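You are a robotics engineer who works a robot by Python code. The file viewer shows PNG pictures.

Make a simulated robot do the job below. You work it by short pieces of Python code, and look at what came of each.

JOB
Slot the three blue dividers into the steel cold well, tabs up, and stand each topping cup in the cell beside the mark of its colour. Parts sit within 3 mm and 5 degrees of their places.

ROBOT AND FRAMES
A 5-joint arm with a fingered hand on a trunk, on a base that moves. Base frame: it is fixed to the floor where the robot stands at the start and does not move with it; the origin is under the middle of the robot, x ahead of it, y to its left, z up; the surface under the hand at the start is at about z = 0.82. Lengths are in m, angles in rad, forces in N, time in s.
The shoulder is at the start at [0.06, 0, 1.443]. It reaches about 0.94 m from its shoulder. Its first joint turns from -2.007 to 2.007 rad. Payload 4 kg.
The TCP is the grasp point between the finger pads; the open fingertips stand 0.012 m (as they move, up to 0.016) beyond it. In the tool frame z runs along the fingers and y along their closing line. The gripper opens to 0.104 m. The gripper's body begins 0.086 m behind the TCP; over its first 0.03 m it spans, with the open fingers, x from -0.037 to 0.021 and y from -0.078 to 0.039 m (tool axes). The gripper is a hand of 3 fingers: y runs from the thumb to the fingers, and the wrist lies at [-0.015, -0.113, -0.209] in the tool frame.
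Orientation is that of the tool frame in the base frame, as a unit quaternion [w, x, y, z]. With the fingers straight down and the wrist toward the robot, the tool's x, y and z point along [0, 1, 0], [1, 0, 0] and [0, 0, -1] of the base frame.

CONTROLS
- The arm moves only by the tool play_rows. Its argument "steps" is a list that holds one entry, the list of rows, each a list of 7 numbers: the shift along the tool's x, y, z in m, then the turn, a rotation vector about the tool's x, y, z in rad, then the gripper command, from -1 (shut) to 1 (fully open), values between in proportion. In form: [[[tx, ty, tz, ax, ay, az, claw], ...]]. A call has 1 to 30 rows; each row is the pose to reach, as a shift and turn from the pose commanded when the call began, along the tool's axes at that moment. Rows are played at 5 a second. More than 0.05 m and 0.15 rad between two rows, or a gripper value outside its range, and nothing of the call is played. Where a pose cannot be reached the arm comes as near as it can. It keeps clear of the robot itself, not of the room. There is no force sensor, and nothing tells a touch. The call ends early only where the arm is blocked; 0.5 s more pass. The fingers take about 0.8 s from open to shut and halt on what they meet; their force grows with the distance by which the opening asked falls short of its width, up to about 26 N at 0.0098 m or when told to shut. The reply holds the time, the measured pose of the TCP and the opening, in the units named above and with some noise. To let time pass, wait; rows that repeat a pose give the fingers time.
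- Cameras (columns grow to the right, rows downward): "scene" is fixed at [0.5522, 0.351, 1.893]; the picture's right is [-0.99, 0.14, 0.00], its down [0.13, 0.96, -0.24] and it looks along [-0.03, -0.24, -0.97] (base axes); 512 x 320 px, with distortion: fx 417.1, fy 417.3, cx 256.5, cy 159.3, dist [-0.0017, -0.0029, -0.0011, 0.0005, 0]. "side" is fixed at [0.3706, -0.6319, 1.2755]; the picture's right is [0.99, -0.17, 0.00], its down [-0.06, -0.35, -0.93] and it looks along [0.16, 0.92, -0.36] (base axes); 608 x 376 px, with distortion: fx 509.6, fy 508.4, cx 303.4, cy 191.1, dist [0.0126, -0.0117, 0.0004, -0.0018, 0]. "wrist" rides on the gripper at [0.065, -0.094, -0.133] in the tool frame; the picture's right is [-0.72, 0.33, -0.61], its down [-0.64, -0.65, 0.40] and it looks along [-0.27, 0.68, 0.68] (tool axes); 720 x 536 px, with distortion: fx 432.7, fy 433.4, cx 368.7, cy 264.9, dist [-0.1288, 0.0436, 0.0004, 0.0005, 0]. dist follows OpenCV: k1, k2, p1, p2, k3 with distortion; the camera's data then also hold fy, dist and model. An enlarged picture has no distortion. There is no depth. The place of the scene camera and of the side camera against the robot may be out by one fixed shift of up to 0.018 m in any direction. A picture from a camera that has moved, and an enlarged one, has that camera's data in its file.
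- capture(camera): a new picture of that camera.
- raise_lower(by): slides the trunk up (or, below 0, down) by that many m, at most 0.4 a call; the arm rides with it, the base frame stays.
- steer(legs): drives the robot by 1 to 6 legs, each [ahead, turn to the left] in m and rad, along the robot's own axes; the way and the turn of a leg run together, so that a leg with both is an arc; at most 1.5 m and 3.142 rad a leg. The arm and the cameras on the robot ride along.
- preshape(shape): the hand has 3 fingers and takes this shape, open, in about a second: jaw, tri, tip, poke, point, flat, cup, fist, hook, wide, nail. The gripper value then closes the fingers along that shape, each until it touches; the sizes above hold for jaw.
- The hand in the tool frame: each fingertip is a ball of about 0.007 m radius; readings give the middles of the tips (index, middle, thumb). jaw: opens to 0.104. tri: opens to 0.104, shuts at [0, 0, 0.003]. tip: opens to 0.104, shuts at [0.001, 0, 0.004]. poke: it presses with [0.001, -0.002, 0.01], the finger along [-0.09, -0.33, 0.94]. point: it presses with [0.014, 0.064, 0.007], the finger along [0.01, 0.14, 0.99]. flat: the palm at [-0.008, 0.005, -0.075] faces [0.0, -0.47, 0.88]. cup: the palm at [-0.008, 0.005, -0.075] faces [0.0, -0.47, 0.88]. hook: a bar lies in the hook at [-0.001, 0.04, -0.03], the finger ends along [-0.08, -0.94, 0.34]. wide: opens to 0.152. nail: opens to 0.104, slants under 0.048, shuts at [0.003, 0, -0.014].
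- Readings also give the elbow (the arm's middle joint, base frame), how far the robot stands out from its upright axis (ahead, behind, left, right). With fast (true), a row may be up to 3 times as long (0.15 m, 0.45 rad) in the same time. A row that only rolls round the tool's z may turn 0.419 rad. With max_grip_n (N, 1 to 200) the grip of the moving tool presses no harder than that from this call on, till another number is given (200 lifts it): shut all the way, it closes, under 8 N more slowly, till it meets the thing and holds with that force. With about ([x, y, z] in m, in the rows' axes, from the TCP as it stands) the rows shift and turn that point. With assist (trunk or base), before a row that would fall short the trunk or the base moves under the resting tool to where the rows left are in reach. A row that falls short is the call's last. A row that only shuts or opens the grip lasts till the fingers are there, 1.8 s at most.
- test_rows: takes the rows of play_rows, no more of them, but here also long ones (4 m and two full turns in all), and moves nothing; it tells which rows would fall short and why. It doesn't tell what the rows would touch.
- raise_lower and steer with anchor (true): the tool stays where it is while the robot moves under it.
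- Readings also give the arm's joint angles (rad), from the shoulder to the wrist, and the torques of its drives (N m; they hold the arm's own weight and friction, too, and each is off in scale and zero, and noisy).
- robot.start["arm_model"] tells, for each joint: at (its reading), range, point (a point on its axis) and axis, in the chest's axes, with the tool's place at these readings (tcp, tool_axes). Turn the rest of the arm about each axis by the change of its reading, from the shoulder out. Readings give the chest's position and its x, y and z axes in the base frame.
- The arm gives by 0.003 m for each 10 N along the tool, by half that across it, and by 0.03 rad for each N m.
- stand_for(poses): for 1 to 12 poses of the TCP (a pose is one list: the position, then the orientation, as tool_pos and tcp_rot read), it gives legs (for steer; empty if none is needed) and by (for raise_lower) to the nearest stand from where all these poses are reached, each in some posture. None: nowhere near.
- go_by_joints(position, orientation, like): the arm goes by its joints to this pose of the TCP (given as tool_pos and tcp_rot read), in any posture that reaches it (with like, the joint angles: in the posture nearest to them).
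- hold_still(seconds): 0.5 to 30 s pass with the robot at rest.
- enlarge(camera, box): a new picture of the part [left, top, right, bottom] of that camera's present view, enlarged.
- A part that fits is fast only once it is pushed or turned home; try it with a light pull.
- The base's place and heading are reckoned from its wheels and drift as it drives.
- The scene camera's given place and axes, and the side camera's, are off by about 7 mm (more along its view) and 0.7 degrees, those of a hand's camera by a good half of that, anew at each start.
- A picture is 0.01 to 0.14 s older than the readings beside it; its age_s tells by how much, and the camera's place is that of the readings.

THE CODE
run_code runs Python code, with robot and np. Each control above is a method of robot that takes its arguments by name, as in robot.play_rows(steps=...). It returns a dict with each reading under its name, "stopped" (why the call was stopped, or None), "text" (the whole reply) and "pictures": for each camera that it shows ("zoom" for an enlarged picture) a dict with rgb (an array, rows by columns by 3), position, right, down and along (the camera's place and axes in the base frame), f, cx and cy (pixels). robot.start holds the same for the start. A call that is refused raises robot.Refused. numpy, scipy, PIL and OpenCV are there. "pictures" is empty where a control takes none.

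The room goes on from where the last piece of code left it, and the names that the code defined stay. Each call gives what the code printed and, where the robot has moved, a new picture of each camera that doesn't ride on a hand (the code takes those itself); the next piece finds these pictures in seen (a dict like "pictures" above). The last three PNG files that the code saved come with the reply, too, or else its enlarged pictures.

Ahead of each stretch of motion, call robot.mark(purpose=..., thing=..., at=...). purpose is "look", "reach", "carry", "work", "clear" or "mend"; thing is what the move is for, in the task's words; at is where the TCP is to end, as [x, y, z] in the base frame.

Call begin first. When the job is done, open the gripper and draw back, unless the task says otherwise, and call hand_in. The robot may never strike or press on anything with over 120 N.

Request:
begin()

```text
The code runs in /workdir/runs/start0.
t: 0.0
tool_pos: [0.1384, 0.2735, 0.9563]
tcp_rot: [0.023, 0.178, 0.952, 0.246]
finger_gap: 0.1035
shape: jaw
fingertips: [[0.0064, 0.0578, 0.0031], [-0.0112, 0.0589, 0.0038], [-0.0001, -0.059, 0.0024]]
joint angles: [-1.232, 1.752, 0.0, 2.246, 0.0, -2.0, 0.049]
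joint torques: [-0.9, -11.43, 0.33, 2.7, 0.04, -1.14, 0.01]
elbow: [0.1697, 0.3094, 1.344]
trunk travel left (down, up): [-0.956, 0.034]
robot x, y, heading: [0.0005, 0.0004, 0.003]
stands out: [0.286, 0.286, 0.391, 0.326]
chest position: [0.0004, -0.0007, 1.4428]
chest axes: [[1.0, 0.0, 0.0], [0.0, 1.0, -0.0002], [0.0, 0.0002, 1.0]]
at 0 s; pictures: scene, side
```

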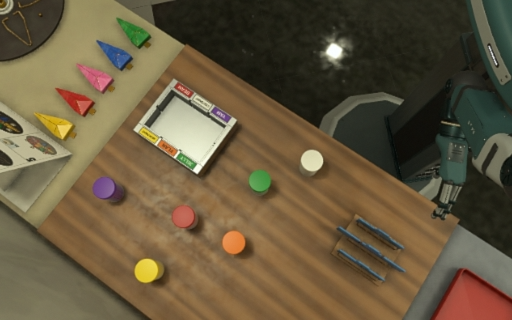

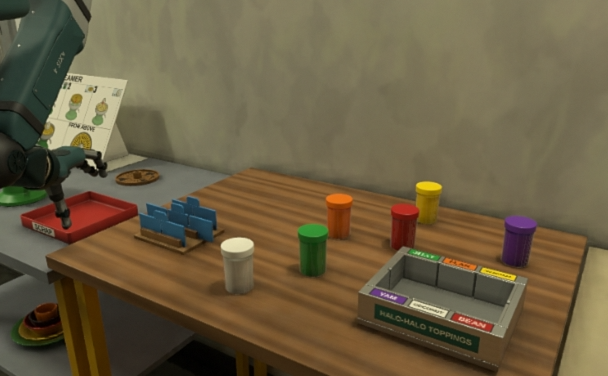

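```python
import numpy as np, cv2, json
from PIL import Image
print({k:v for k,v in robot.start.items() if k not in ('pictures','text')})
for c,p in robot.start['pictures'].items():
    print(c,{k:v for k,v in p.items() if k!='rgb'})
z1=robot.enlarge(camera='scene',box=[125,70,245,185])
z2=robot.enlarge(camera='scene',box=[320,200,420,300])
z3=robot.enlarge(camera='side',box=[345,235,535,375])
print(z1['text'])
print({k:v for k,v in z1['pictures']['zoom'].items() if k!='rgb'}, z1['pictures']['zoom']['rgb'].shape)
```

```text
{'stopped': None, 't': 0.0, 'tool_pos': [0.1384, 0.2735, 0.9563], 'tcp_rot': [0.023, 0.178, 0.952, 0.246], 'finger_gap': 0.1035, 'shape': 'jaw', 'fingertips': [[0.0064, 0.0578, 0.0031], [-0.0112, 0.0589, 0.0038], [-0.0001, -0.059, 0.0024]], 'joint angles': [-1.232, 1.752, 0.0, 2.246, 0.0, -2.0, 0.049], 'joint torques': [-0.9, -11.43, 0.33, 2.7, 0.04, -1.14, 0.01], 'elbow': [0.1697, 0.3094, 1.344], 'trunk travel left (down, up)': [-0.956, 0.034], 'robot x, y, heading': [0.0005, 0.0004, 0.003], 'stands out': [0.286, 0.286, 0.391, 0.326], 'chest position': [0.0004, -0.0007, 1.4428], 'chest axes': [[1.0, 0.0, 0.0], [0.0, 1.0, -0.0002], [0.0, 0.0002, 1.0]], 'arm_model': {'at': [-1.23255, 1.75214, 0.0, 2.24572, 0.0, -2.0005, 0.04922], 'range': [[-1.95477, 1.95477], [-0.31416, 2.70526], [0.0, 0.0], [0.03491, 2.56563], [0.0, 0.0], [-2.00713, 2.00713], [-3.00197, 3.00197]], 'point': [[0.06, -0.0003, -0.0999], [0.06, -0.0003, 0.0001], [0.0932, 0.0942, -0.0183], [0.1685, 0.3083, -0.0978], [0.1482, 0.2505, -0.2004], [0.0878, 0.0787, -0.3585], [0.1089, 0.1388, -0.3874]], 'axis': [[0.0, 0.0002, -1.0], [-0.9434, 0.3318, 0.0001], [0.0, 0.0, 0.0], [-0.9434, 0.3318, 0.0001], [0.0, 0.0, 0.0], [-0.9434, 0.3318, 0.0001], [0.302, 0.8589, -0.4135]], 'slides': [False, False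, False, False, False, False, False], 'tcp': [0.1383, 0.273, -0.4872], 'tool_axes': [[-0.9355, 0.3506, 0.0449], [0.3284, 0.815, 0.4774], [0.1307, 0.4613, -0.8775]]}}
scene {'position': array([0.5522, 0.351 , 1.893 ]), 'right': array([-0.9905,  0.1373,  0.    ]), 'down': array([ 0.1332,  0.9615, -0.2402]), 'along': array([-0.033 , -0.2379, -0.9707]), 'f': 417.1, 'cx': 256.5, 'cy': 159.3, 'fy': 417.3, 'dist': array([-0.0017, -0.0029, -0.0011,  0.0005,  0.    ]), 'model': 'radial', 'age_s': 0.086}
wrist {'position': array([0.0281, 0.1575, 1.0307]), 'right': array([ 0.6989, -0.2696,  0.6624]), 'down': array([ 0.438 , -0.5709, -0.6944]), 'along': array([ 0.5654,  0.7755, -0.281 ]), 'f': 432.7, 'cx': 368.7, 'cy': 264.9, 'fy': 433.4, 'dist': array([-0.1288,  0.0436,  0.0004,  0.0005,  0.    ]), 'model': 'radial', 'age_s': 0.092}
side {'position': array([ 0.3706, -0.6319,  1.2755]), 'right': array([ 0.9854, -0.1705,  0.    ]), 'down': array([-0.0607, -0.3507, -0.9345]), 'along': array([ 0.1593,  0.9208, -0.3559]), 'f': 509.6, 'cx': 303.4, 'cy': 191.1, 'fy': 508.4, 'dist': array([ 0.0126, -0.0117,  0.0004, -0.0018,  0.    ]), 'model': 'radial', 'age_s': 0.079}
2.78 times; it has an f, cx and cy of its own
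{'position': array([0.5522, 0.351 , 1.893 ]), 'right': array([-0.9905,  0.1373,  0.    ]), 'down': array([ 0.1332,  0.9615, -0.2402]), 'along': array([-0.033 , -0.2379, -0.9707]), 'f': 1161.5, 'cx': 455.1, 'cy': 248.2, 'age_s': 0.086} (320, 512, 3)
at 0 s; pictures: 002_zoom.png, 003_zoom.png, 004_zoom.png
```

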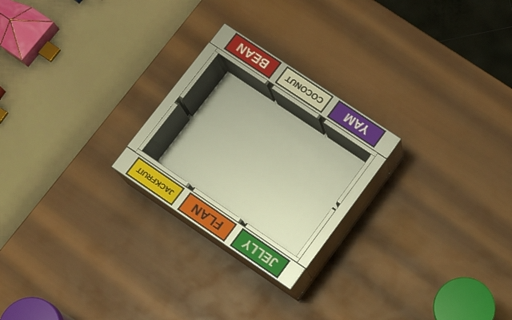

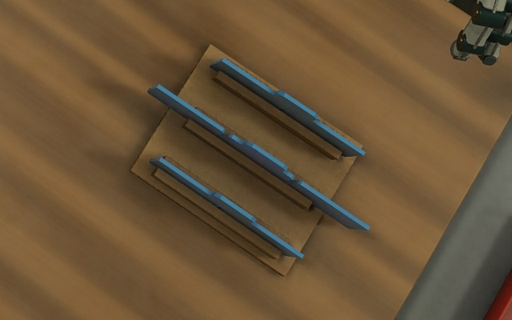

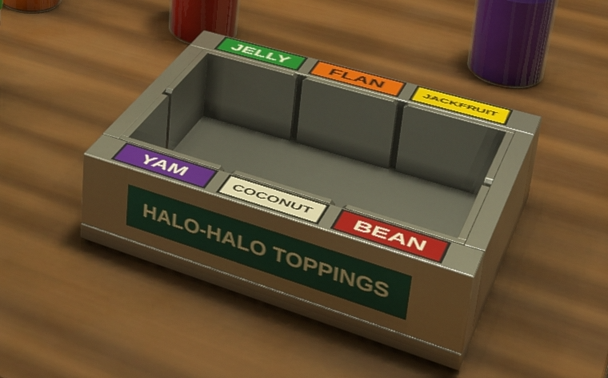

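```python
import os
def save(p,name,scale=1):
    im=Image.fromarray(np.asarray(p['rgb']).astype(np.uint8))
    if scale!=1: im=im.resize((int(im.width*scale),int(im.height*scale)),Image.LANCZOS)
    im.save(name)
Z={}
Z['well_sc']=z1['pictures']['zoom'];Z['rack_sc']=z2['pictures']['zoom'];Z['well_si']=z3['pictures']['zoom']
Z['rack_si']=robot.enlarge(camera='side',box=[128,190,230,256])['pictures']['zoom']
w=robot.capture(camera='wrist')['pictures']['wrist']
Z['w0']=w
save(Z['rack_si'],'a.png',2);save(w,'b.png');save(Z['rack_sc'],'c.png',2)
```

```text
at 0 s; pictures: a.png, b.png, c.png
```

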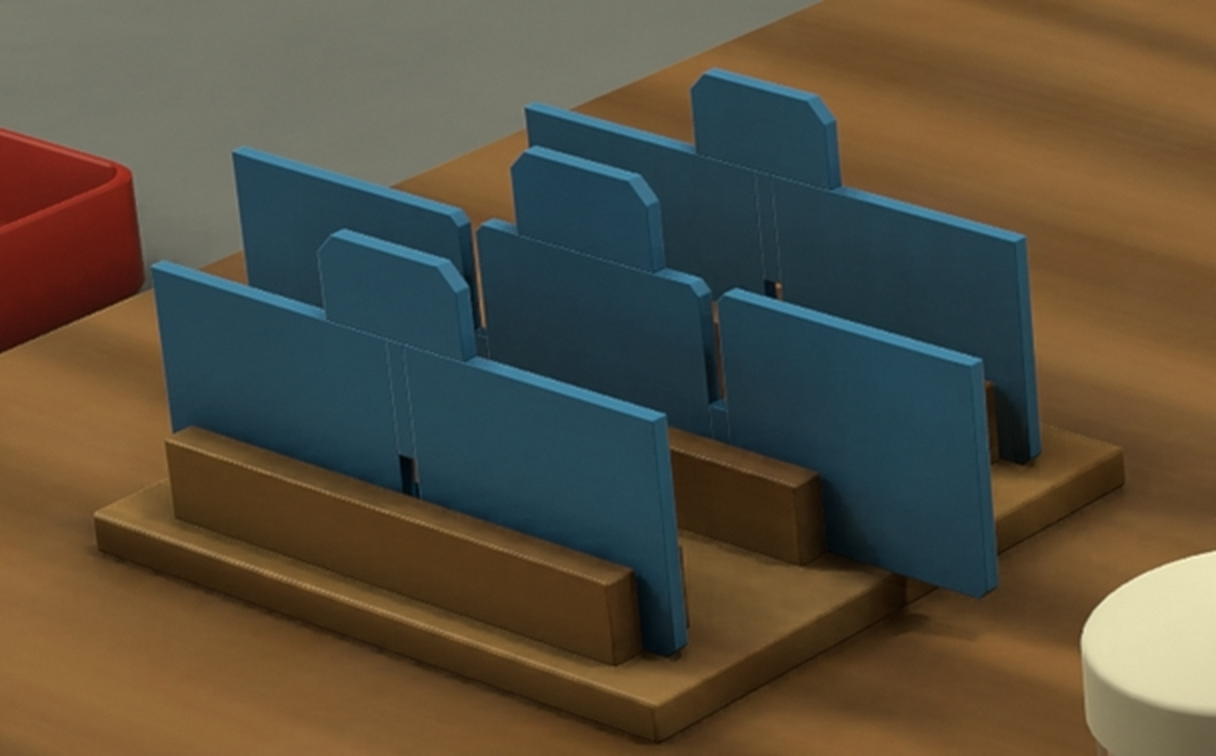

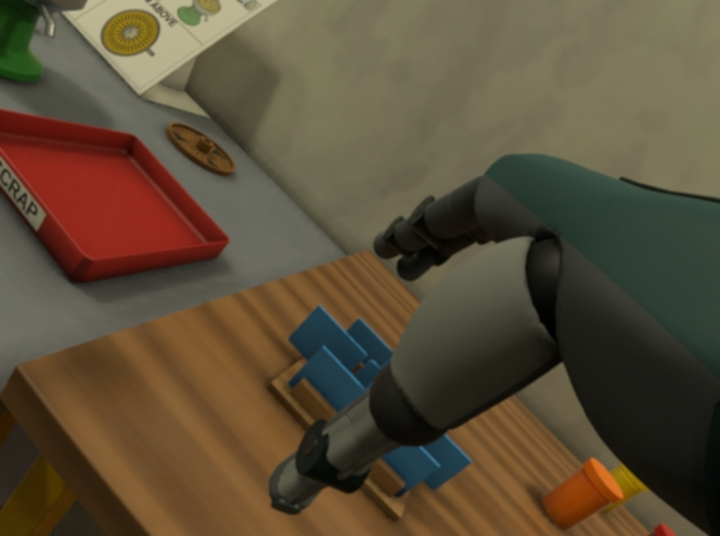

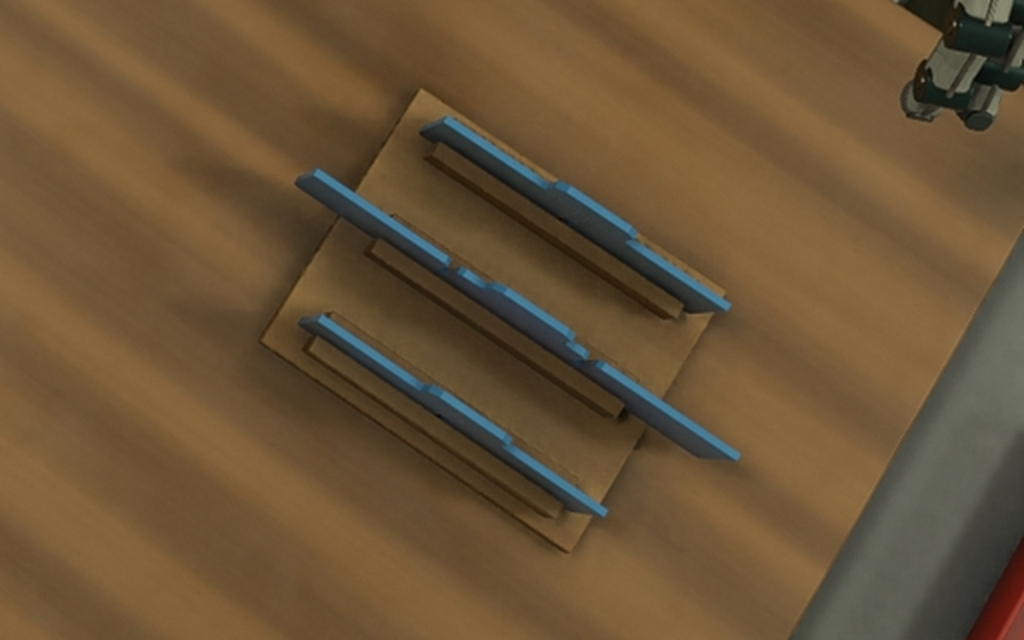

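```python
p=robot.enlarge(camera='scene',box=[300,0,512,230])['pictures']['zoom']
def bright(p,name,g=0.6,scale=2):
    a=(np.asarray(p['rgb'])/255.)**g*255
    save({'rgb':a},name,scale)
bright(p,'a.png')
p=robot.enlarge(camera='side',box=[0,180,320,376])['pictures']['zoom']
bright(p,'b.png')
bright(robot.start['pictures']['scene'],'c.png',0.7,2.5)
```

```text
at 0 s; pictures: a.png, b.png, c.png
```

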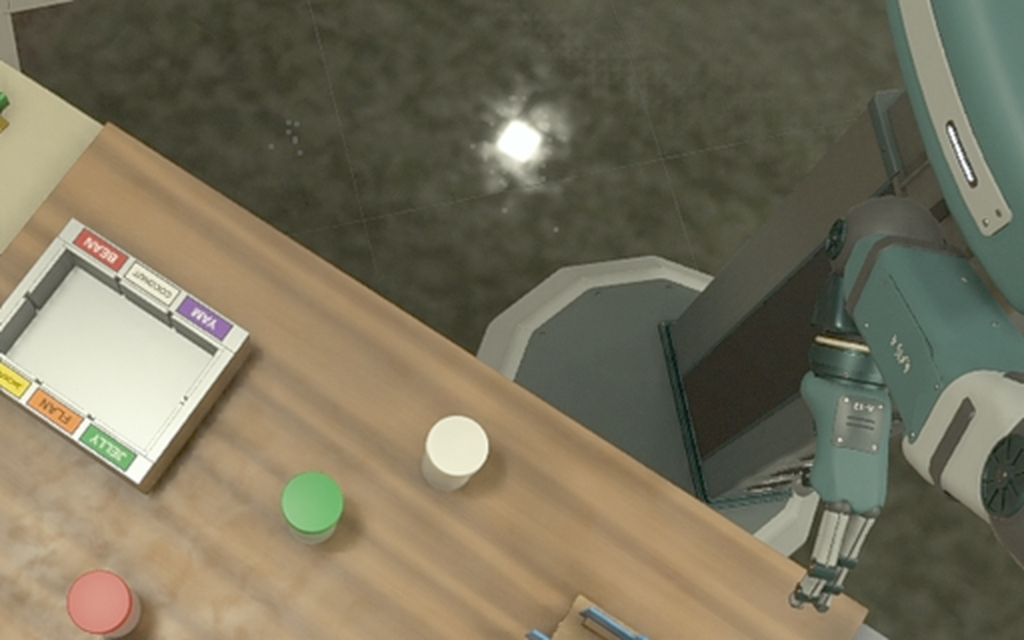

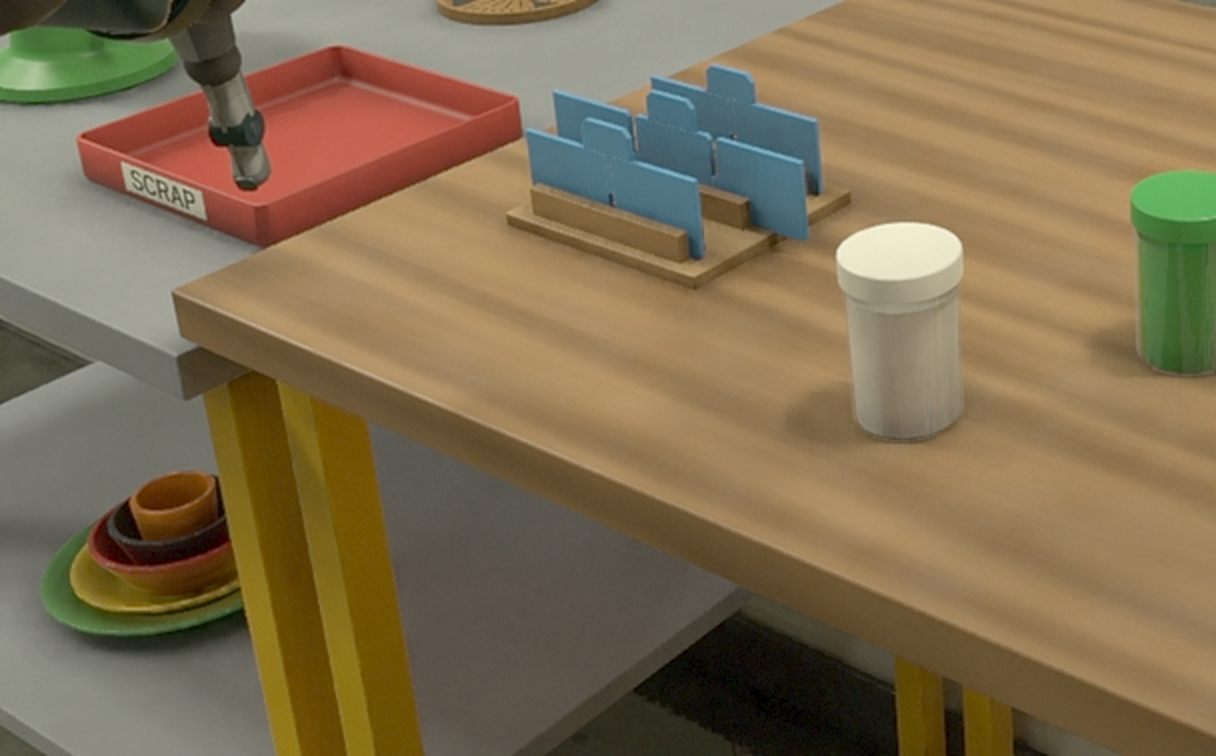

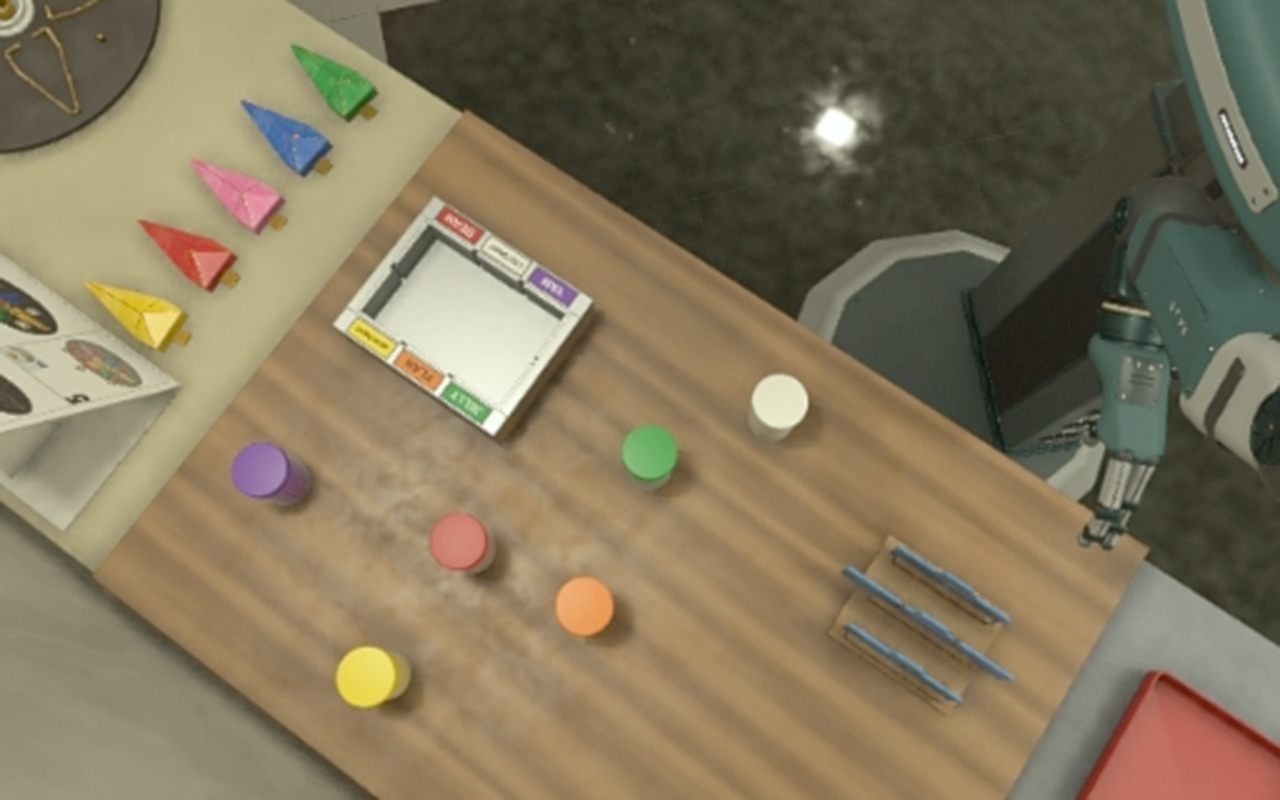

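```python
from scipy.spatial.transform import Rotation as Rot
from scipy.optimize import least_squares
import pickle
def zoom(cam,cx,cy,k=6):
    W,H={'scene':(512,320),'side':(608,376),'wrist':(720,536)}[cam]
    w,h=W/k,H/k
    l=min(max(cx-w/2,0),W-w);t=min(max(cy-h/2,0),H-h)
    p=robot.enlarge(camera=cam,box=[l,t,l+w,t+h])['pictures']['zoom']
    p['cam']=cam
    return p
def mosaic(cam,box,k=6,n=1):
    # undistorted mosaic at k times
    W,H={'scene':(512,320),'side':(608,376),'wrist':(720,536)}[cam]
    w,h=W/k,H/k
    l,t,r,b=box
    nx=max(1,int(np.ceil((r-l)/(w*0.9))));ny=max(1,int(np.ceil((b-t)/(h*0.9))))
    xs=np.linspace(l+w/2,r-w/2,nx) if nx>1 else [(l+r)/2]
    ys=np.linspace(t+h/2,b-h/2,ny) if ny>1 else [(t+b)/2]
    ps=[zoom(cam,x,y,k) for y in ys for x in xs for _ in range(n)]
    f=ps[0]['f']
    x0=min(-p['cx']*f/p['f'] for p in ps);y0=min(-p['cy']*f/p['f'] for p in ps)
    x1=max((W-p['cx'])*f/p['f'] for p in ps);y1=max((H-p['cy'])*f/p['f'] for p in ps)
    Wm,Hm=int(x1-x0),int(y1-y0)
    acc=np.zeros((Hm,Wm,3),np.float32);wt=np.zeros((Hm,Wm),np.float32)
    for p in ps:
        s=f/p['f']
        M=np.array([[s,0,-p['cx']*s-x0],[0,s,-p['cy']*s-y0]])
        ww=np.outer(np.minimum(np.arange(H)+.2,H-np.arange(H)-.8).clip(0,20),np.minimum(np.arange(W)+.2,W-np.arange(W)-.8).clip(0,20)).astype(np.float32)
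        wi=cv2.warpAffine(ww,M,(Wm,Hm))
        acc+=cv2.warpAffine(np.asarray(p['rgb']).astype(np.float32),M,(Wm,Hm),flags=cv2.INTER_CUBIC,borderMode=cv2.BORDER_REPLICATE)*wi[...,None];wt+=wi
    out=dict(ps[0]);out['rgb']=(acc/np.maximum(wt,1e-6)[...,None]).clip(0,255).astype(np.uint8);out['cx']=-x0;out['cy']=-y0
    return out
M={}
M['well_sc']=mosaic('scene',[128,74,243,180])
M['well_si']=mosaic('side',[350,238,534,374])
print([(k,v['rgb'].shape,v['f'],v['cx'],v['cy']) for k,v in M.items()])
save(M['well_sc'],'a.png',2);save(M['well_si'],'b.png',1)
```

```text
[('well_sc', (635, 690, 3), 2501.4, 771.0, 511.3), ('well_si', (816, 1104, 3), 3057.0, -279.6, -281.3)]
at 0 s; pictures: a.png, b.png
```

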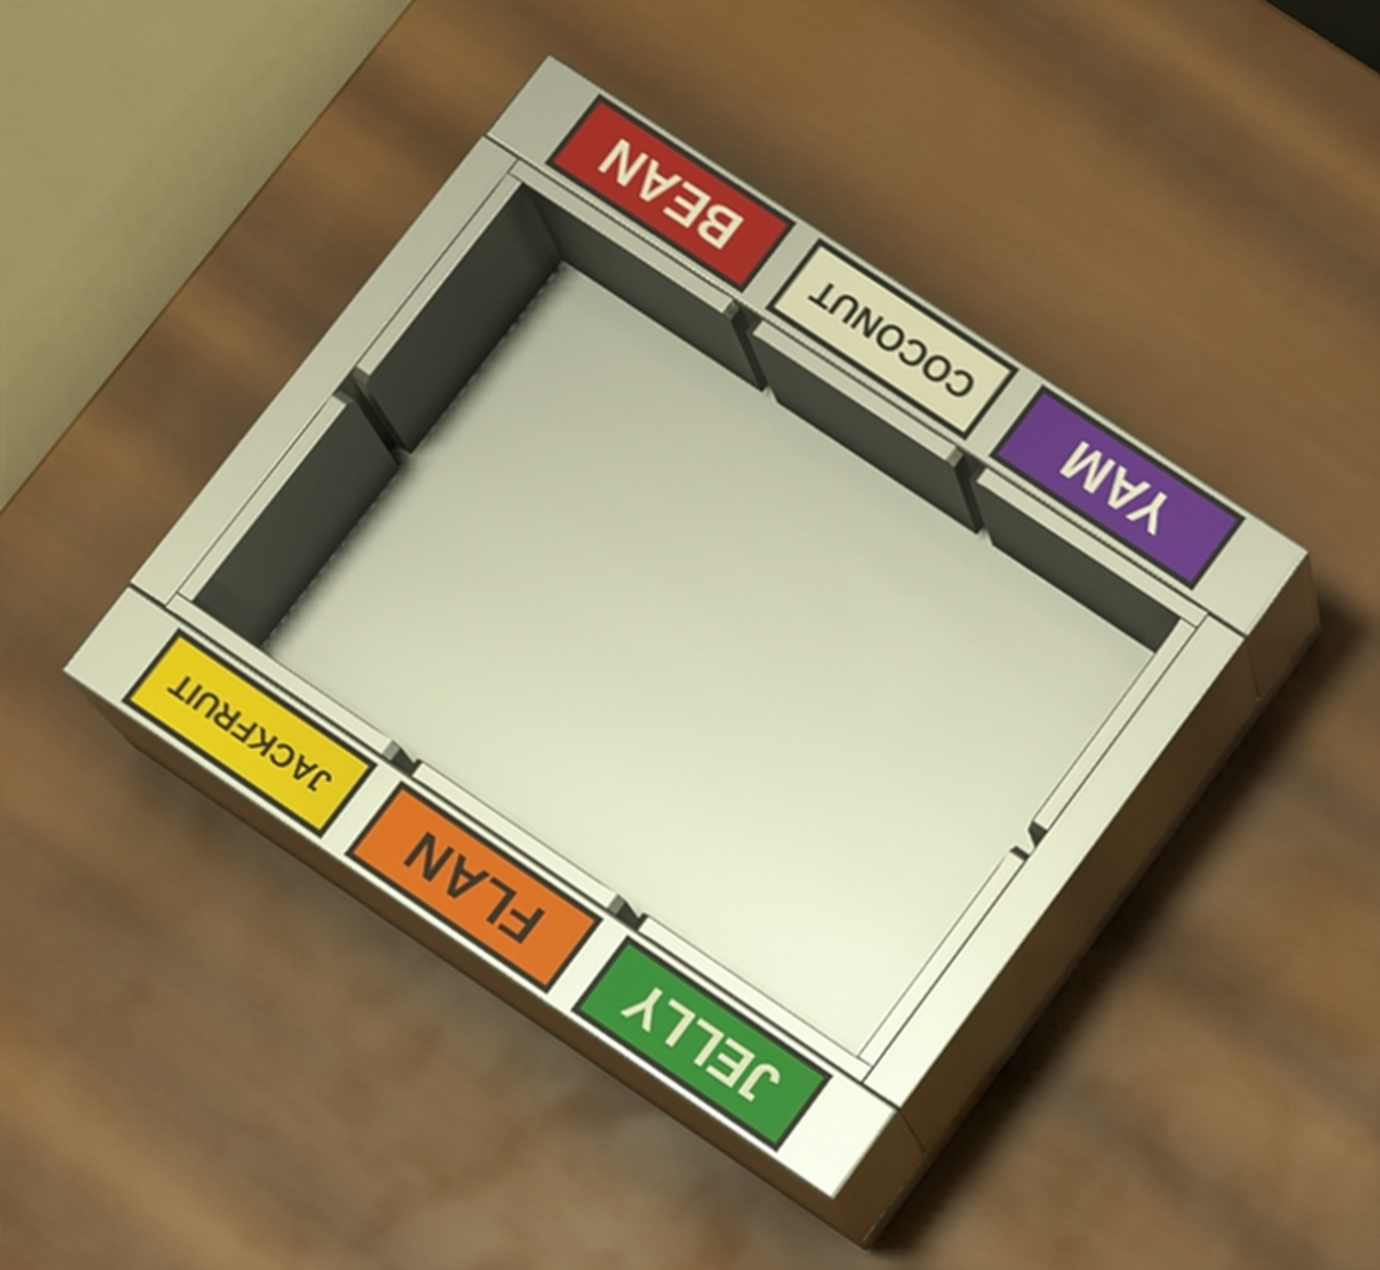

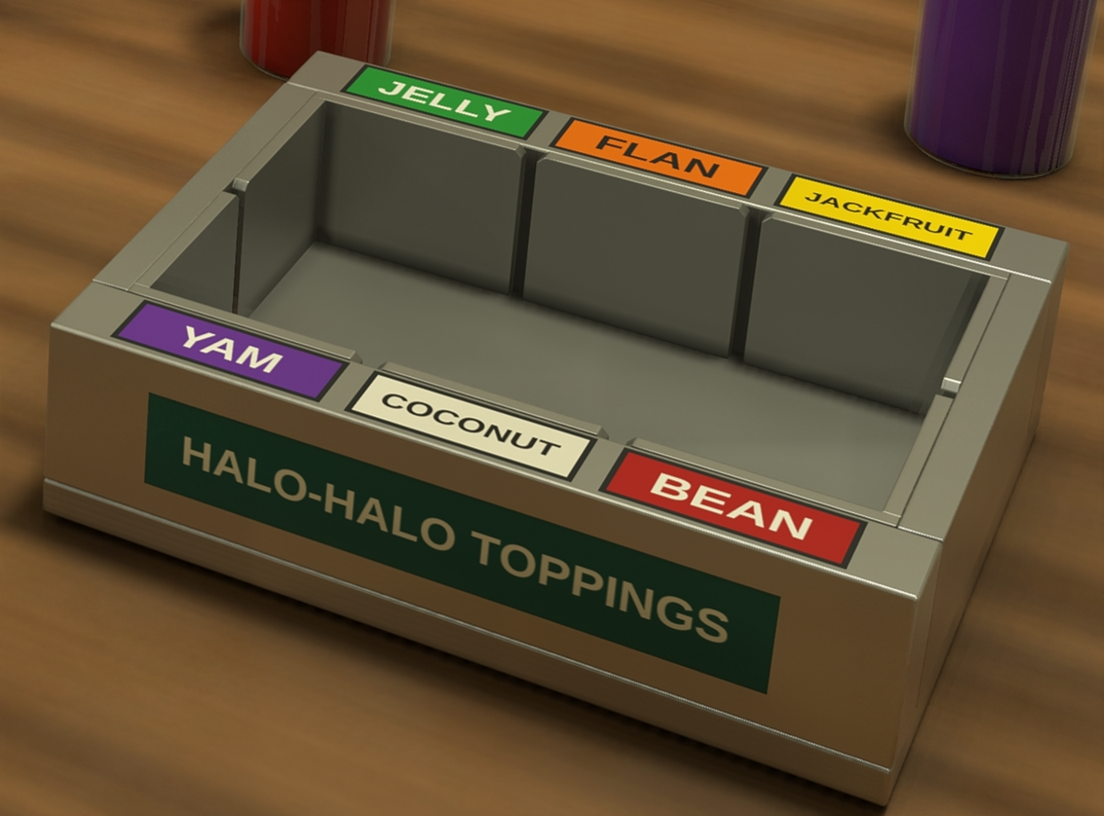

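```python
M['rack_sc']=mosaic('scene',[328,210,410,288])
M['rack_si']=mosaic('side',[130,192,230,256])
M['hand_sc']=mosaic('scene',[400,170,485,223])
M['hand_si']=mosaic('side',[20,140,121,240])
print([(k,v['rgb'].shape,v['f'],v['cx'],v['cy']) for k,v in M.items()])
bright(M['rack_sc'],'a.png',0.8,2);bright(M['rack_si'],'b.png',0.8,2)
h=np.zeros((600,608+512,3),np.uint8)
a=M['hand_si']['rgb'];h[:a.shape[0],:a.shape[1]]=a[:600]
a=M['hand_sc']['rgb'];h[:a.shape[0],608:608+a.shape[1]]=a
bright({'rgb':h},'c.png',0.7,1.5)
```

```text
[('well_sc', (635, 690, 3), 2501.4, 771.0, 511.3), ('well_si', (816, 1104, 3), 3057.0, -279.6, -281.3), ('rack_sc', (468, 532, 3), 2502.9, -409.2376710684274, -304.6), ('rack_si', (383, 615, 3), 3065.4, 1048.3, -5.5), ('hand_sc', (321, 514, 3), 2499.0, -857.5, -62.70000000000001), ('hand_si', (600, 609, 3), 3069.4, 1700.9000000000003, 307.6)]
Traceback (most recent call last):
  File "code5", line 10, in <module>
    a=M['hand_sc']['rgb'];h[:a.shape[0],608:608+a.shape[1]]=a
                          ~^^^^^^^^^^^^^^^^^^^^^^^^^^^^^^^^
ValueError: could not broadcast input array from shape (321,514,3) into shape (321,512,3)
at 0 s; pictures: a.png, b.png
```

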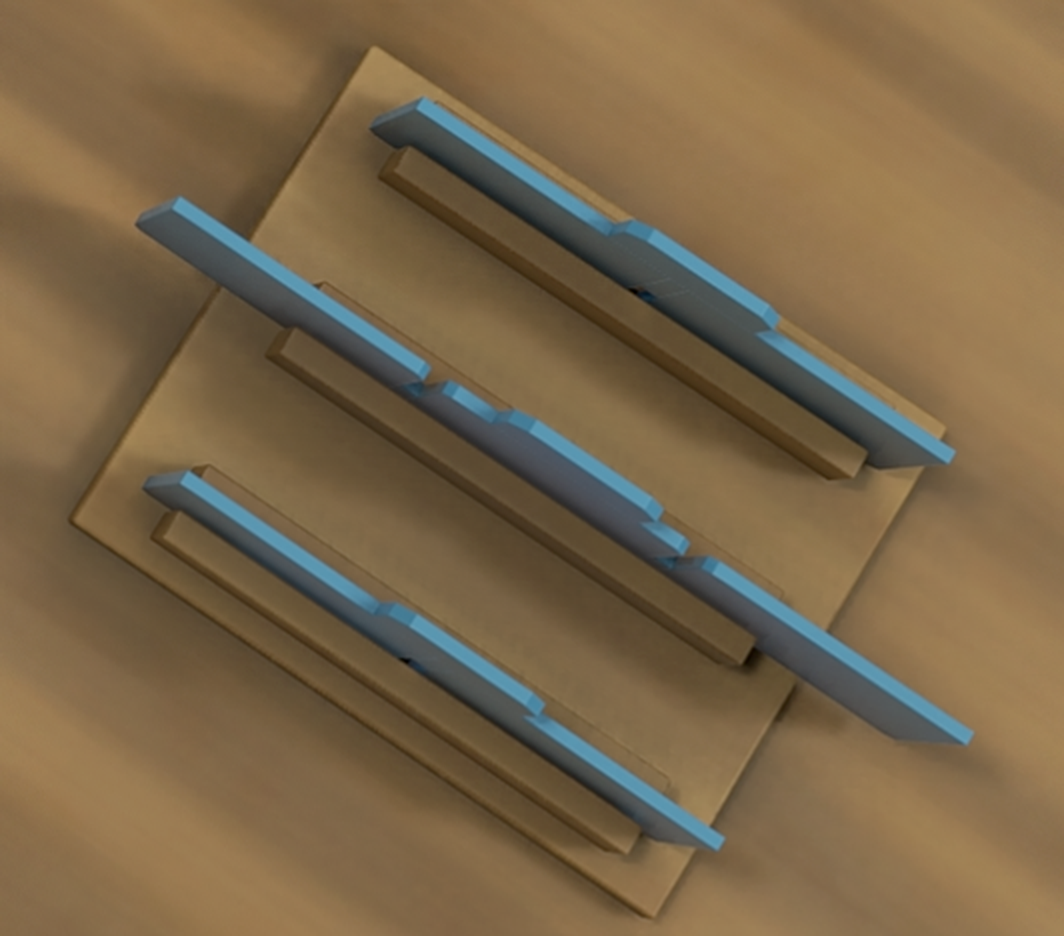

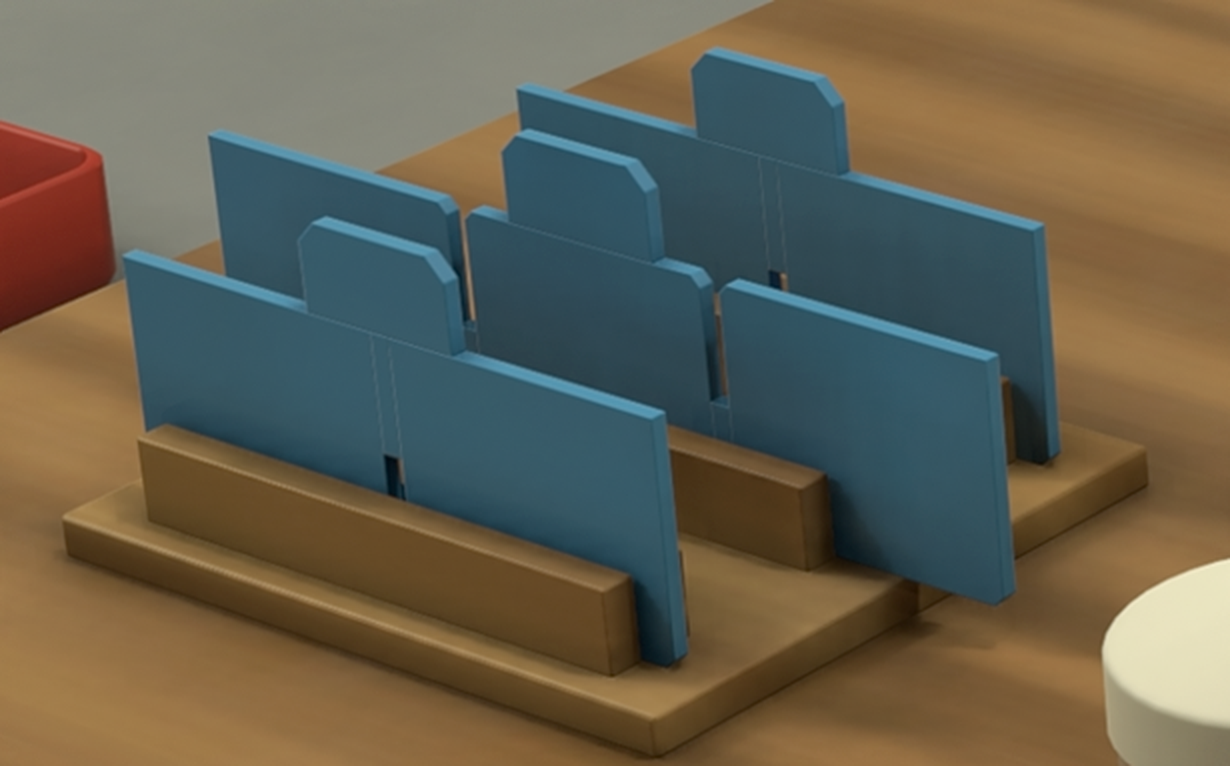

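```python
C0={c:robot.start['pictures'][c] for c in ('scene','side')}
def camR(p): 
    R=np.array([p['right'],p['down'],p['along']],float).T
    u,s,vt=np.linalg.svd(R);return u@vt
CORR={'scene':np.zeros(6),'side':np.zeros(6)}
def campose(p,corr=None):
    c=p['cam'];corr=CORR if corr is None else corr
    if c in ('scene','side'):
        d=corr[c];return np.array(C0[c]['position'])+d[:3],Rot.from_rotvec(d[3:]).as_matrix()@camR(C0[c])
    return np.array(p['position']),camR(p)
def proj(p,X,corr=None):
    o,R=campose(p,corr);x=(np.atleast_2d(X)-o)@R
    a=x[:,:2]/x[:,2:]
    if 'dist' in p and p.get('dist') is not None:
        k1,k2,p1,p2,k3=p['dist'];r2=(a**2).sum(1);xx,yy=a[:,0],a[:,1]
        g=1+k1*r2+k2*r2**2+k3*r2**3
        a=np.stack([xx*g+2*p1*xx*yy+p2*(r2+2*xx*xx),yy*g+p1*(r2+2*yy*yy)+2*p2*xx*yy],1)
    return a*np.array([p['f'],p.get('fy',p['f'])])+np.array([p['cx'],p['cy']])
def ray(p,uv,corr=None):
    o,R=campose(p,corr)
    a=(np.array(uv,float)-[p['cx'],p['cy']])/[p['f'],p.get('fy',p['f'])]
    if p.get('dist') is not None:
        a=cv2.undistortPoints(a.reshape(1,1,2),np.eye(3),np.array(p['dist'])).ravel()
    d=R@np.r_[a,1];return o,d/np.linalg.norm(d)
def onz(p,uv,z):
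    o,d=ray(p,uv);return o+d*(z-o[2])/d[2]
def Rz(a): return Rot.from_rotvec([0,0,a]).as_matrix()
def d2(u,v,s=2): return ((u+.5)/s-.5,(v+.5)/s-.5)
P0=dict(zt=.82,wx=.684,wy=-.008,wa=-.72,L=.1,W=.08,H=.055,l=.085,w=.056,fl=.008,
 rx=.277,ry=.353,ra=-.73,RL=.065,RW=.055,RH=.008,dh=.045,th=.002,sl=.06,ll=.09,tabh=.018,tabw=.012,
 ax=0,ay=-.04,bx=0,by=0,cx=0,cy=.04,aa=0,ba=0,ca=0)
def Wp(P,x,y,z): return np.array([P['wx'],P['wy'],P['zt']])+Rz(P['wa'])@np.array([x,y,z])
def Rp(P,x,y,z): return np.array([P['rx'],P['ry'],P['zt']])+Rz(P['ra'])@np.array([x,y,z])
def Dp(P,k,x,y,z):
    v=Rz(P[k+'a'])@np.array([x,y,z]);return Rp(P,P[k+'x']+v[0],P[k+'y']+v[1],P['RH']+z)
OBS=[]
def ob(m,uv,fn,s=1.): OBS.append((m,np.array(uv,float),fn,s))
sc,si=M['well_sc'],M['well_si']
for (sx,sy),a,b in [((1,-1),(550,55),(918,599)),((-1,-1),(1308,552),(51,325)),((-1,1),(833,1197),(320,51)),((1,1),(64,669),(1068,243))]:
    fn=lambda P,sx=sx,sy=sy:Wp(P,sx*P['L'],sy*P['W'],P['H'])
    ob(sc,d2(*a),fn);ob(si,b,fn)
for (sx,sy),a,b in [((1,-1),(523,185),(884,511)),((-1,-1),(1178,614),(150,287)),((-1,1),(857,1056),(326,101)),((1,1),(193,602),(986,274))]:
    fn=lambda P,sx=sx,sy=sy:Wp(P,sx*P['l'],sy*P['w'],P['H'])
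    ob(sc,d2(*a),fn);ob(si,b,fn,1.5)
ob(sc,d2(1321,629),lambda P:Wp(P,-P['L'],-P['W'],0),2);ob(sc,d2(868,1249),lambda P:Wp(P,-P['L'],P['W'],0),2)
ob(si,(43,511),lambda P:Wp(P,-P['L'],-P['W'],0),1.5);ob(si,(886,806),lambda P:Wp(P,P['L'],-P['W'],0),1.5)
ob(sc,d2(563,262),lambda P:Wp(P,P['l'],-P['w'],P['fl']),2);ob(si,(318,240),lambda P:Wp(P,-P['l'],P['w'],P['fl']),3)
sc,si=M['rack_sc'],M['rack_si']
for k,ln,scp,sip,bot in [('a','sl',[(423,97),(417,108),(956,454),(949,465)],[(652,417),(665,410),(122,256),(135,250)],(674,666)),
   ('b','ll',[(180,197),(173,208),(974,735),(967,745)],[(987,360),(999,353),(208,135),(221,130)],(1002,604)),
   ('c','sl',[(189,471),(182,482),(725,840),(718,851)],[(1033,230),(1045,224),(516,89),(528,85)],(1047,462))]:
    for (sx,sy),a,b in zip([(1,-1),(1,1),(-1,-1),(-1,1)],scp,sip):
        fn=lambda P,sx=sx,sy=sy,k=k,ln=ln:Dp(P,k,sx*P[ln],sy*P['th'],P['dh'])
        ob(sc,d2(*a),fn);ob(si,d2(*b),fn)
    ob(si,d2(*bot),lambda P,k=k,ln=ln:Dp(P,k,P[ln],-P['th'],0))
for k,a,b in [('a',(314,222),(426,255)),('b',(516,135),(628,166)),('c',(706,53),(817,80))]:
    ob(si,d2(*a),lambda P,k=k:Dp(P,k,-P['tabw'],-P['th'],P['dh']+P['tabh']));ob(si,d2(*b),lambda P,k=k:Dp(P,k,P['tabw'],-P['th'],P['dh']+P['tabh']))
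for (sx,sy),a,b in [((1,-1),(372,46),(654,722)),((-1,-1),(946,428),(62,518)),((-1,1),(652,917),None),((1,1),(70,519),(1147,449))]:
    fn=lambda P,sx=sx,sy=sy:Rp(P,sx*P['RL'],sy*P['RW'],P['RH'])
    ob(sc,d2(*a),fn,1.5)
    if b: ob(si,d2(*b),fn,1.5)
ob(si,d2(656,757),lambda P:Rp(P,P['RL'],-P['RW'],0),1.5)
keys=list(P0)
def unpack(x):
    P=dict(zip(keys,x[:len(keys)]));r=x[len(keys):]
    corr={'scene':np.r_[r[0:3]+r[12:15],r[3:6]],'side':np.r_[r[6:9]+r[12:15],r[9:12]]}
    return P,corr,r
def res(x):
    P,corr,r=unpack(x)
    out=[(proj(m,fn(P),corr)[0]-uv)/s for m,uv,fn,s in OBS]
    return np.r_[np.concatenate(out),r[0:3]/.005,r[6:9]/.005,r[3:6]/.008,r[9:12]/.008,r[12:15]/.008,(P['zt']-.82)/.005]
s=least_squares(res,np.r_[[P0[k] for k in keys],np.zeros(15)],x_scale=0.01)
P,CORR,r=unpack(s.x)
print({k:round(v,4) for k,v in P.items()});print(CORR)
print(np.round(s.fun,1))
pickle.dump((M,P,CORR),open('m.pkl','wb'))
h=np.zeros((600,609+514,3),np.uint8)
a=M['hand_si']['rgb'];h[:a.shape[0],:a.shape[1]]=a[:600]
a=M['hand_sc']['rgb'];h[:a.shape[0],609:609+a.shape[1]]=a
def q2R(q): return Rot.from_quat([q[1],q[2],q[3],q[0]]).as_matrix()
def R2q(R): q=Rot.from_matrix(R).as_quat();return [float(q[3]),float(q[0]),float(q[1]),float(q[2])]
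st=robot.start
tips=np.array(st['tool_pos'])+np.array(st['fingertips'])@q2R(st['tcp_rot']).T
h=((h/255.)**.7*255).astype(np.uint8)
for m,off in ((M['hand_si'],0),(M['hand_sc'],609)):
    for t in tips:
        u=proj(m,t)[0];rr=m['f']*.007/np.linalg.norm(t-campose(m)[0])
        cv2.circle(h,(int(u[0]+off),int(u[1])),int(rr),(255,0,0),1)
save({'rgb':h},'c.png',1.4)
```

```text
{'zt': np.float64(0.82), 'wx': np.float64(0.6921), 'wy': np.float64(-0.0143), 'wa': np.float64(-0.7357), 'L': np.float64(0.1019), 'W': np.float64(0.086), 'H': np.float64(0.0545), 'l': np.float64(0.0881), 'w': np.float64(0.0583), 'fl': np.float64(0.0104), 'rx': np.float64(0.2799), 'ry': np.float64(0.3545), 'ra': np.float64(-0.7416), 'RL': np.float64(0.0697), 'RW': np.float64(0.0597), 'RH': np.float64(0.0068), 'dh': np.float64(0.0444), 'th': np.float64(0.0013), 'sl': np.float64(0.0617), 'll': np.float64(0.0916), 'tabh': np.float64(0.017), 'tabw': np.float64(0.0131), 'ax': np.float64(-0.0009), 'ay': np.float64(-0.0443), 'bx': np.float64(-0.0009), 'by': np.float64(0.0006), 'cx': np.float64(-0.001), 'cy': np.float64(0.0455), 'aa': np.float64(0.001), 'ba': np.float64(0.0011), 'ca': np.float64(0.0004)}
{'scene': array([ 0.00101653,  0.00209335, -0.00373759, -0.00341869, -0.00355566,
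        0.0033095 ]), 'side': array([-0.00101653, -0.00209334,  0.00358438,  0.00237551,  0.00488603,
       -0.00172487])}
[ 0.2 -0.2  0.2 -1.   0.  -1.1  0.6 -0.5 -0.8  0.5 -2.3  0.7 -0.9  0.3
  0.6 -0.8  0.5 -0.3 -1.8 -0.   1.3  1.4  0.7  1.5  0.  -0.9  0.4  0.6
  0.4  0.1  2.4  1.1 -0.2  0.5 -0.3  0.3  0.9  0.6 -0.8  0.1 -0.   0.3
 -0.5 -0.1  0.4  0.7 -0.2  0.1 -0.1  0.6 -0.5  0.6 -0.2 -0.4  0.6 -0.3
 -0.1 -0.2  0.4  0.1  1.1  0.7 -0.1  0.2 -0.5 -0.3 -0.2  0.2 -0.8  0.3
 -0.  -0.4  0.5  0.1  0.   0.4 -0.1  0.2  1.4  0.7 -0.4  0.2 -0.  -0.3
 -0.5  0.4 -0.7  0.1  0.2 -0.1  0.5 -0.3  0.2  0.3  0.  -0.6  1.5  1.8
 -0.8  0.1 -0.4  0.2 -0.2 -0.2 -0.5 -0.2 -0.6 -0.2 -1.   0.8  0.2 -1.4
 -0.3 -2.2  0.1 -1.1 -0.2 -1.4 -0.   0.1  0.3 -1.   0.5 -1.3  0.3 -1.2
  0.2  0.4 -0.7 -0.2 -0.4  0.7 -0.4 -0.4  0.4  0.3  0.6 -0.2 -0.   0.
 -0.   0. ]
at 0 s; pictures: c.png
```

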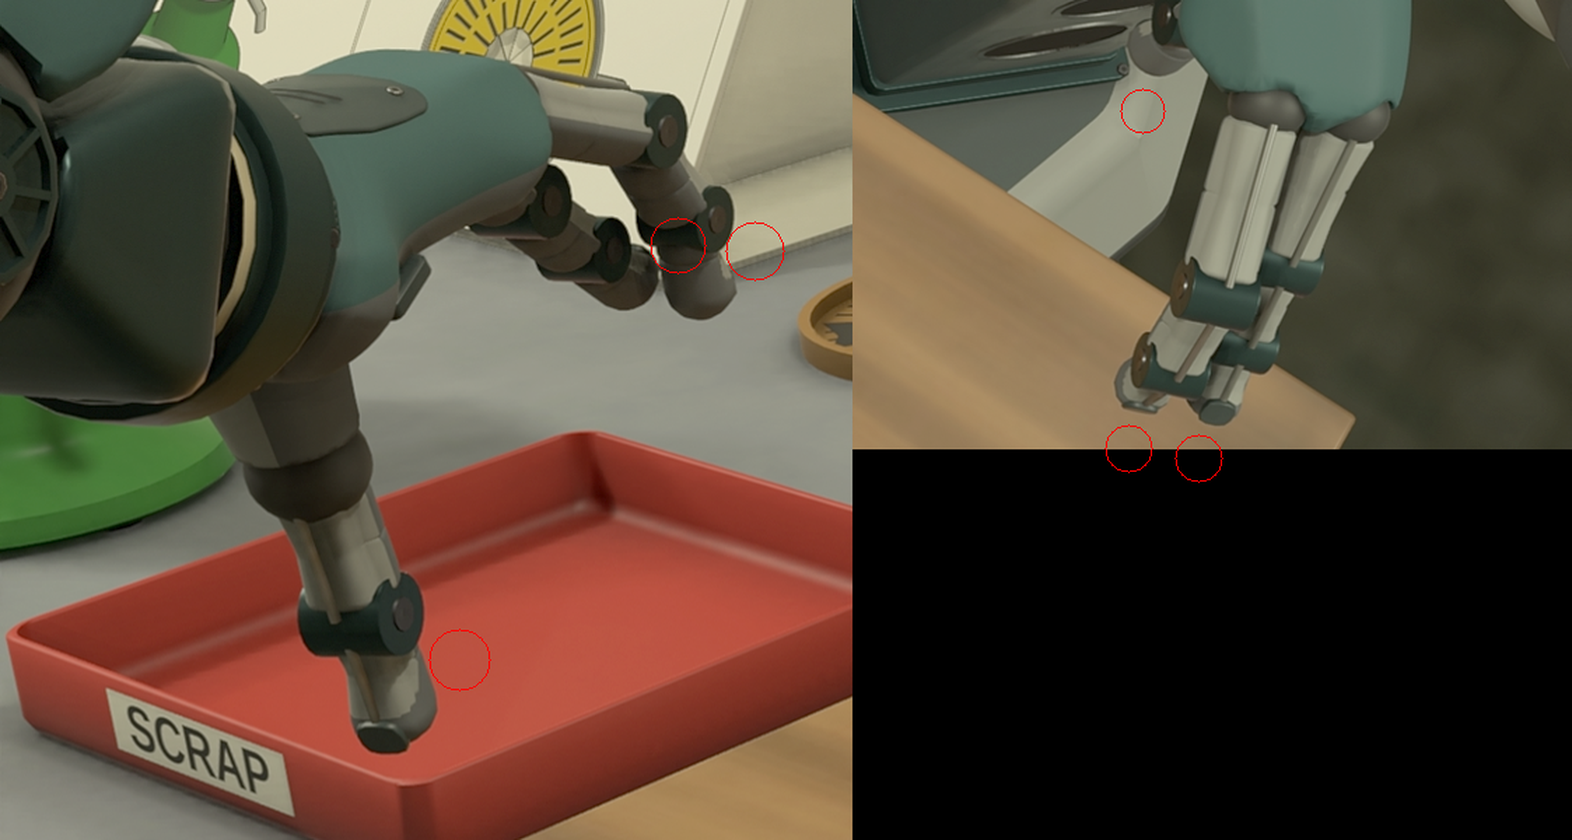

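```python
cupsc={'white':(311,162),'green':(260,182),'red':(184,218),'orange':(234,242),'yellow':(148,271),'purple':(106,188)}
cupsi={'white':(238,265),'green':(313,250),'red':(404,226),'orange':(339,216),'yellow':(428,202),'purple':(519,240)}
for k in cupsc:
    M['c_sc_'+k]=zoom('scene',*cupsc[k]);M['c_si_'+k]=zoom('side',*cupsi[k])
def tile(ims,nc):
    h=max(i.shape[0] for i in ims);w=max(i.shape[1] for i in ims)
    nr=(len(ims)+nc-1)//nc
    o=np.zeros((nr*h,nc*w,3),np.uint8)
    for n,i in enumerate(ims): o[(n//nc)*h:(n//nc)*h+i.shape[0],(n%nc)*w:(n%nc)*w+i.shape[1]]=i
    return o
save({'rgb':tile([M['c_sc_'+k]['rgb'][:,96:416] for k in cupsc],3)},'a.png')
save({'rgb':tile([M['c_si_'+k]['rgb'][:,154:454] for k in cupsc],3)},'b.png')
def rectify(p,o,ex,ey,xr,yr,res=0.0001):
    xs=np.arange(xr[0],xr[1],res);ys=np.arange(yr[1],yr[0],-res)
    X,Y=np.meshgrid(xs,ys)
    pts=o+X.reshape(-1,1)*ex+Y.reshape(-1,1)*ey
    uv=proj(p,pts).reshape(X.shape+(2,)).astype(np.float32)
    return cv2.remap(np.asarray(p['rgb']).astype(np.uint8),uv[...,0],uv[...,1],cv2.INTER_CUBIC)
Rw=Rz(P['wa'])
ims=[]
for (x,y) in [(.09,0),(-.09,0),(.03,.06),(-.03,.06),(.03,-.06),(-.03,-.06)]:
    im=rectify(M['well_sc'],Wp(P,x,y,P['H']),Rw[:,0],Rw[:,1],(-.01,.01),(-.01,.01),0.00005)
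    for t in range(0,400,20):
        cv2.line(im,(t,0),(t,12 if t%100==0 else 6),(255,0,0),1);cv2.line(im,(0,t),(12 if t%100==0 else 6,t),(255,0,0),1)
    ims.append(im)
save({'rgb':tile(ims,3)},'c.png')
```

```text
at 0 s; pictures: a.png, b.png, c.png
```

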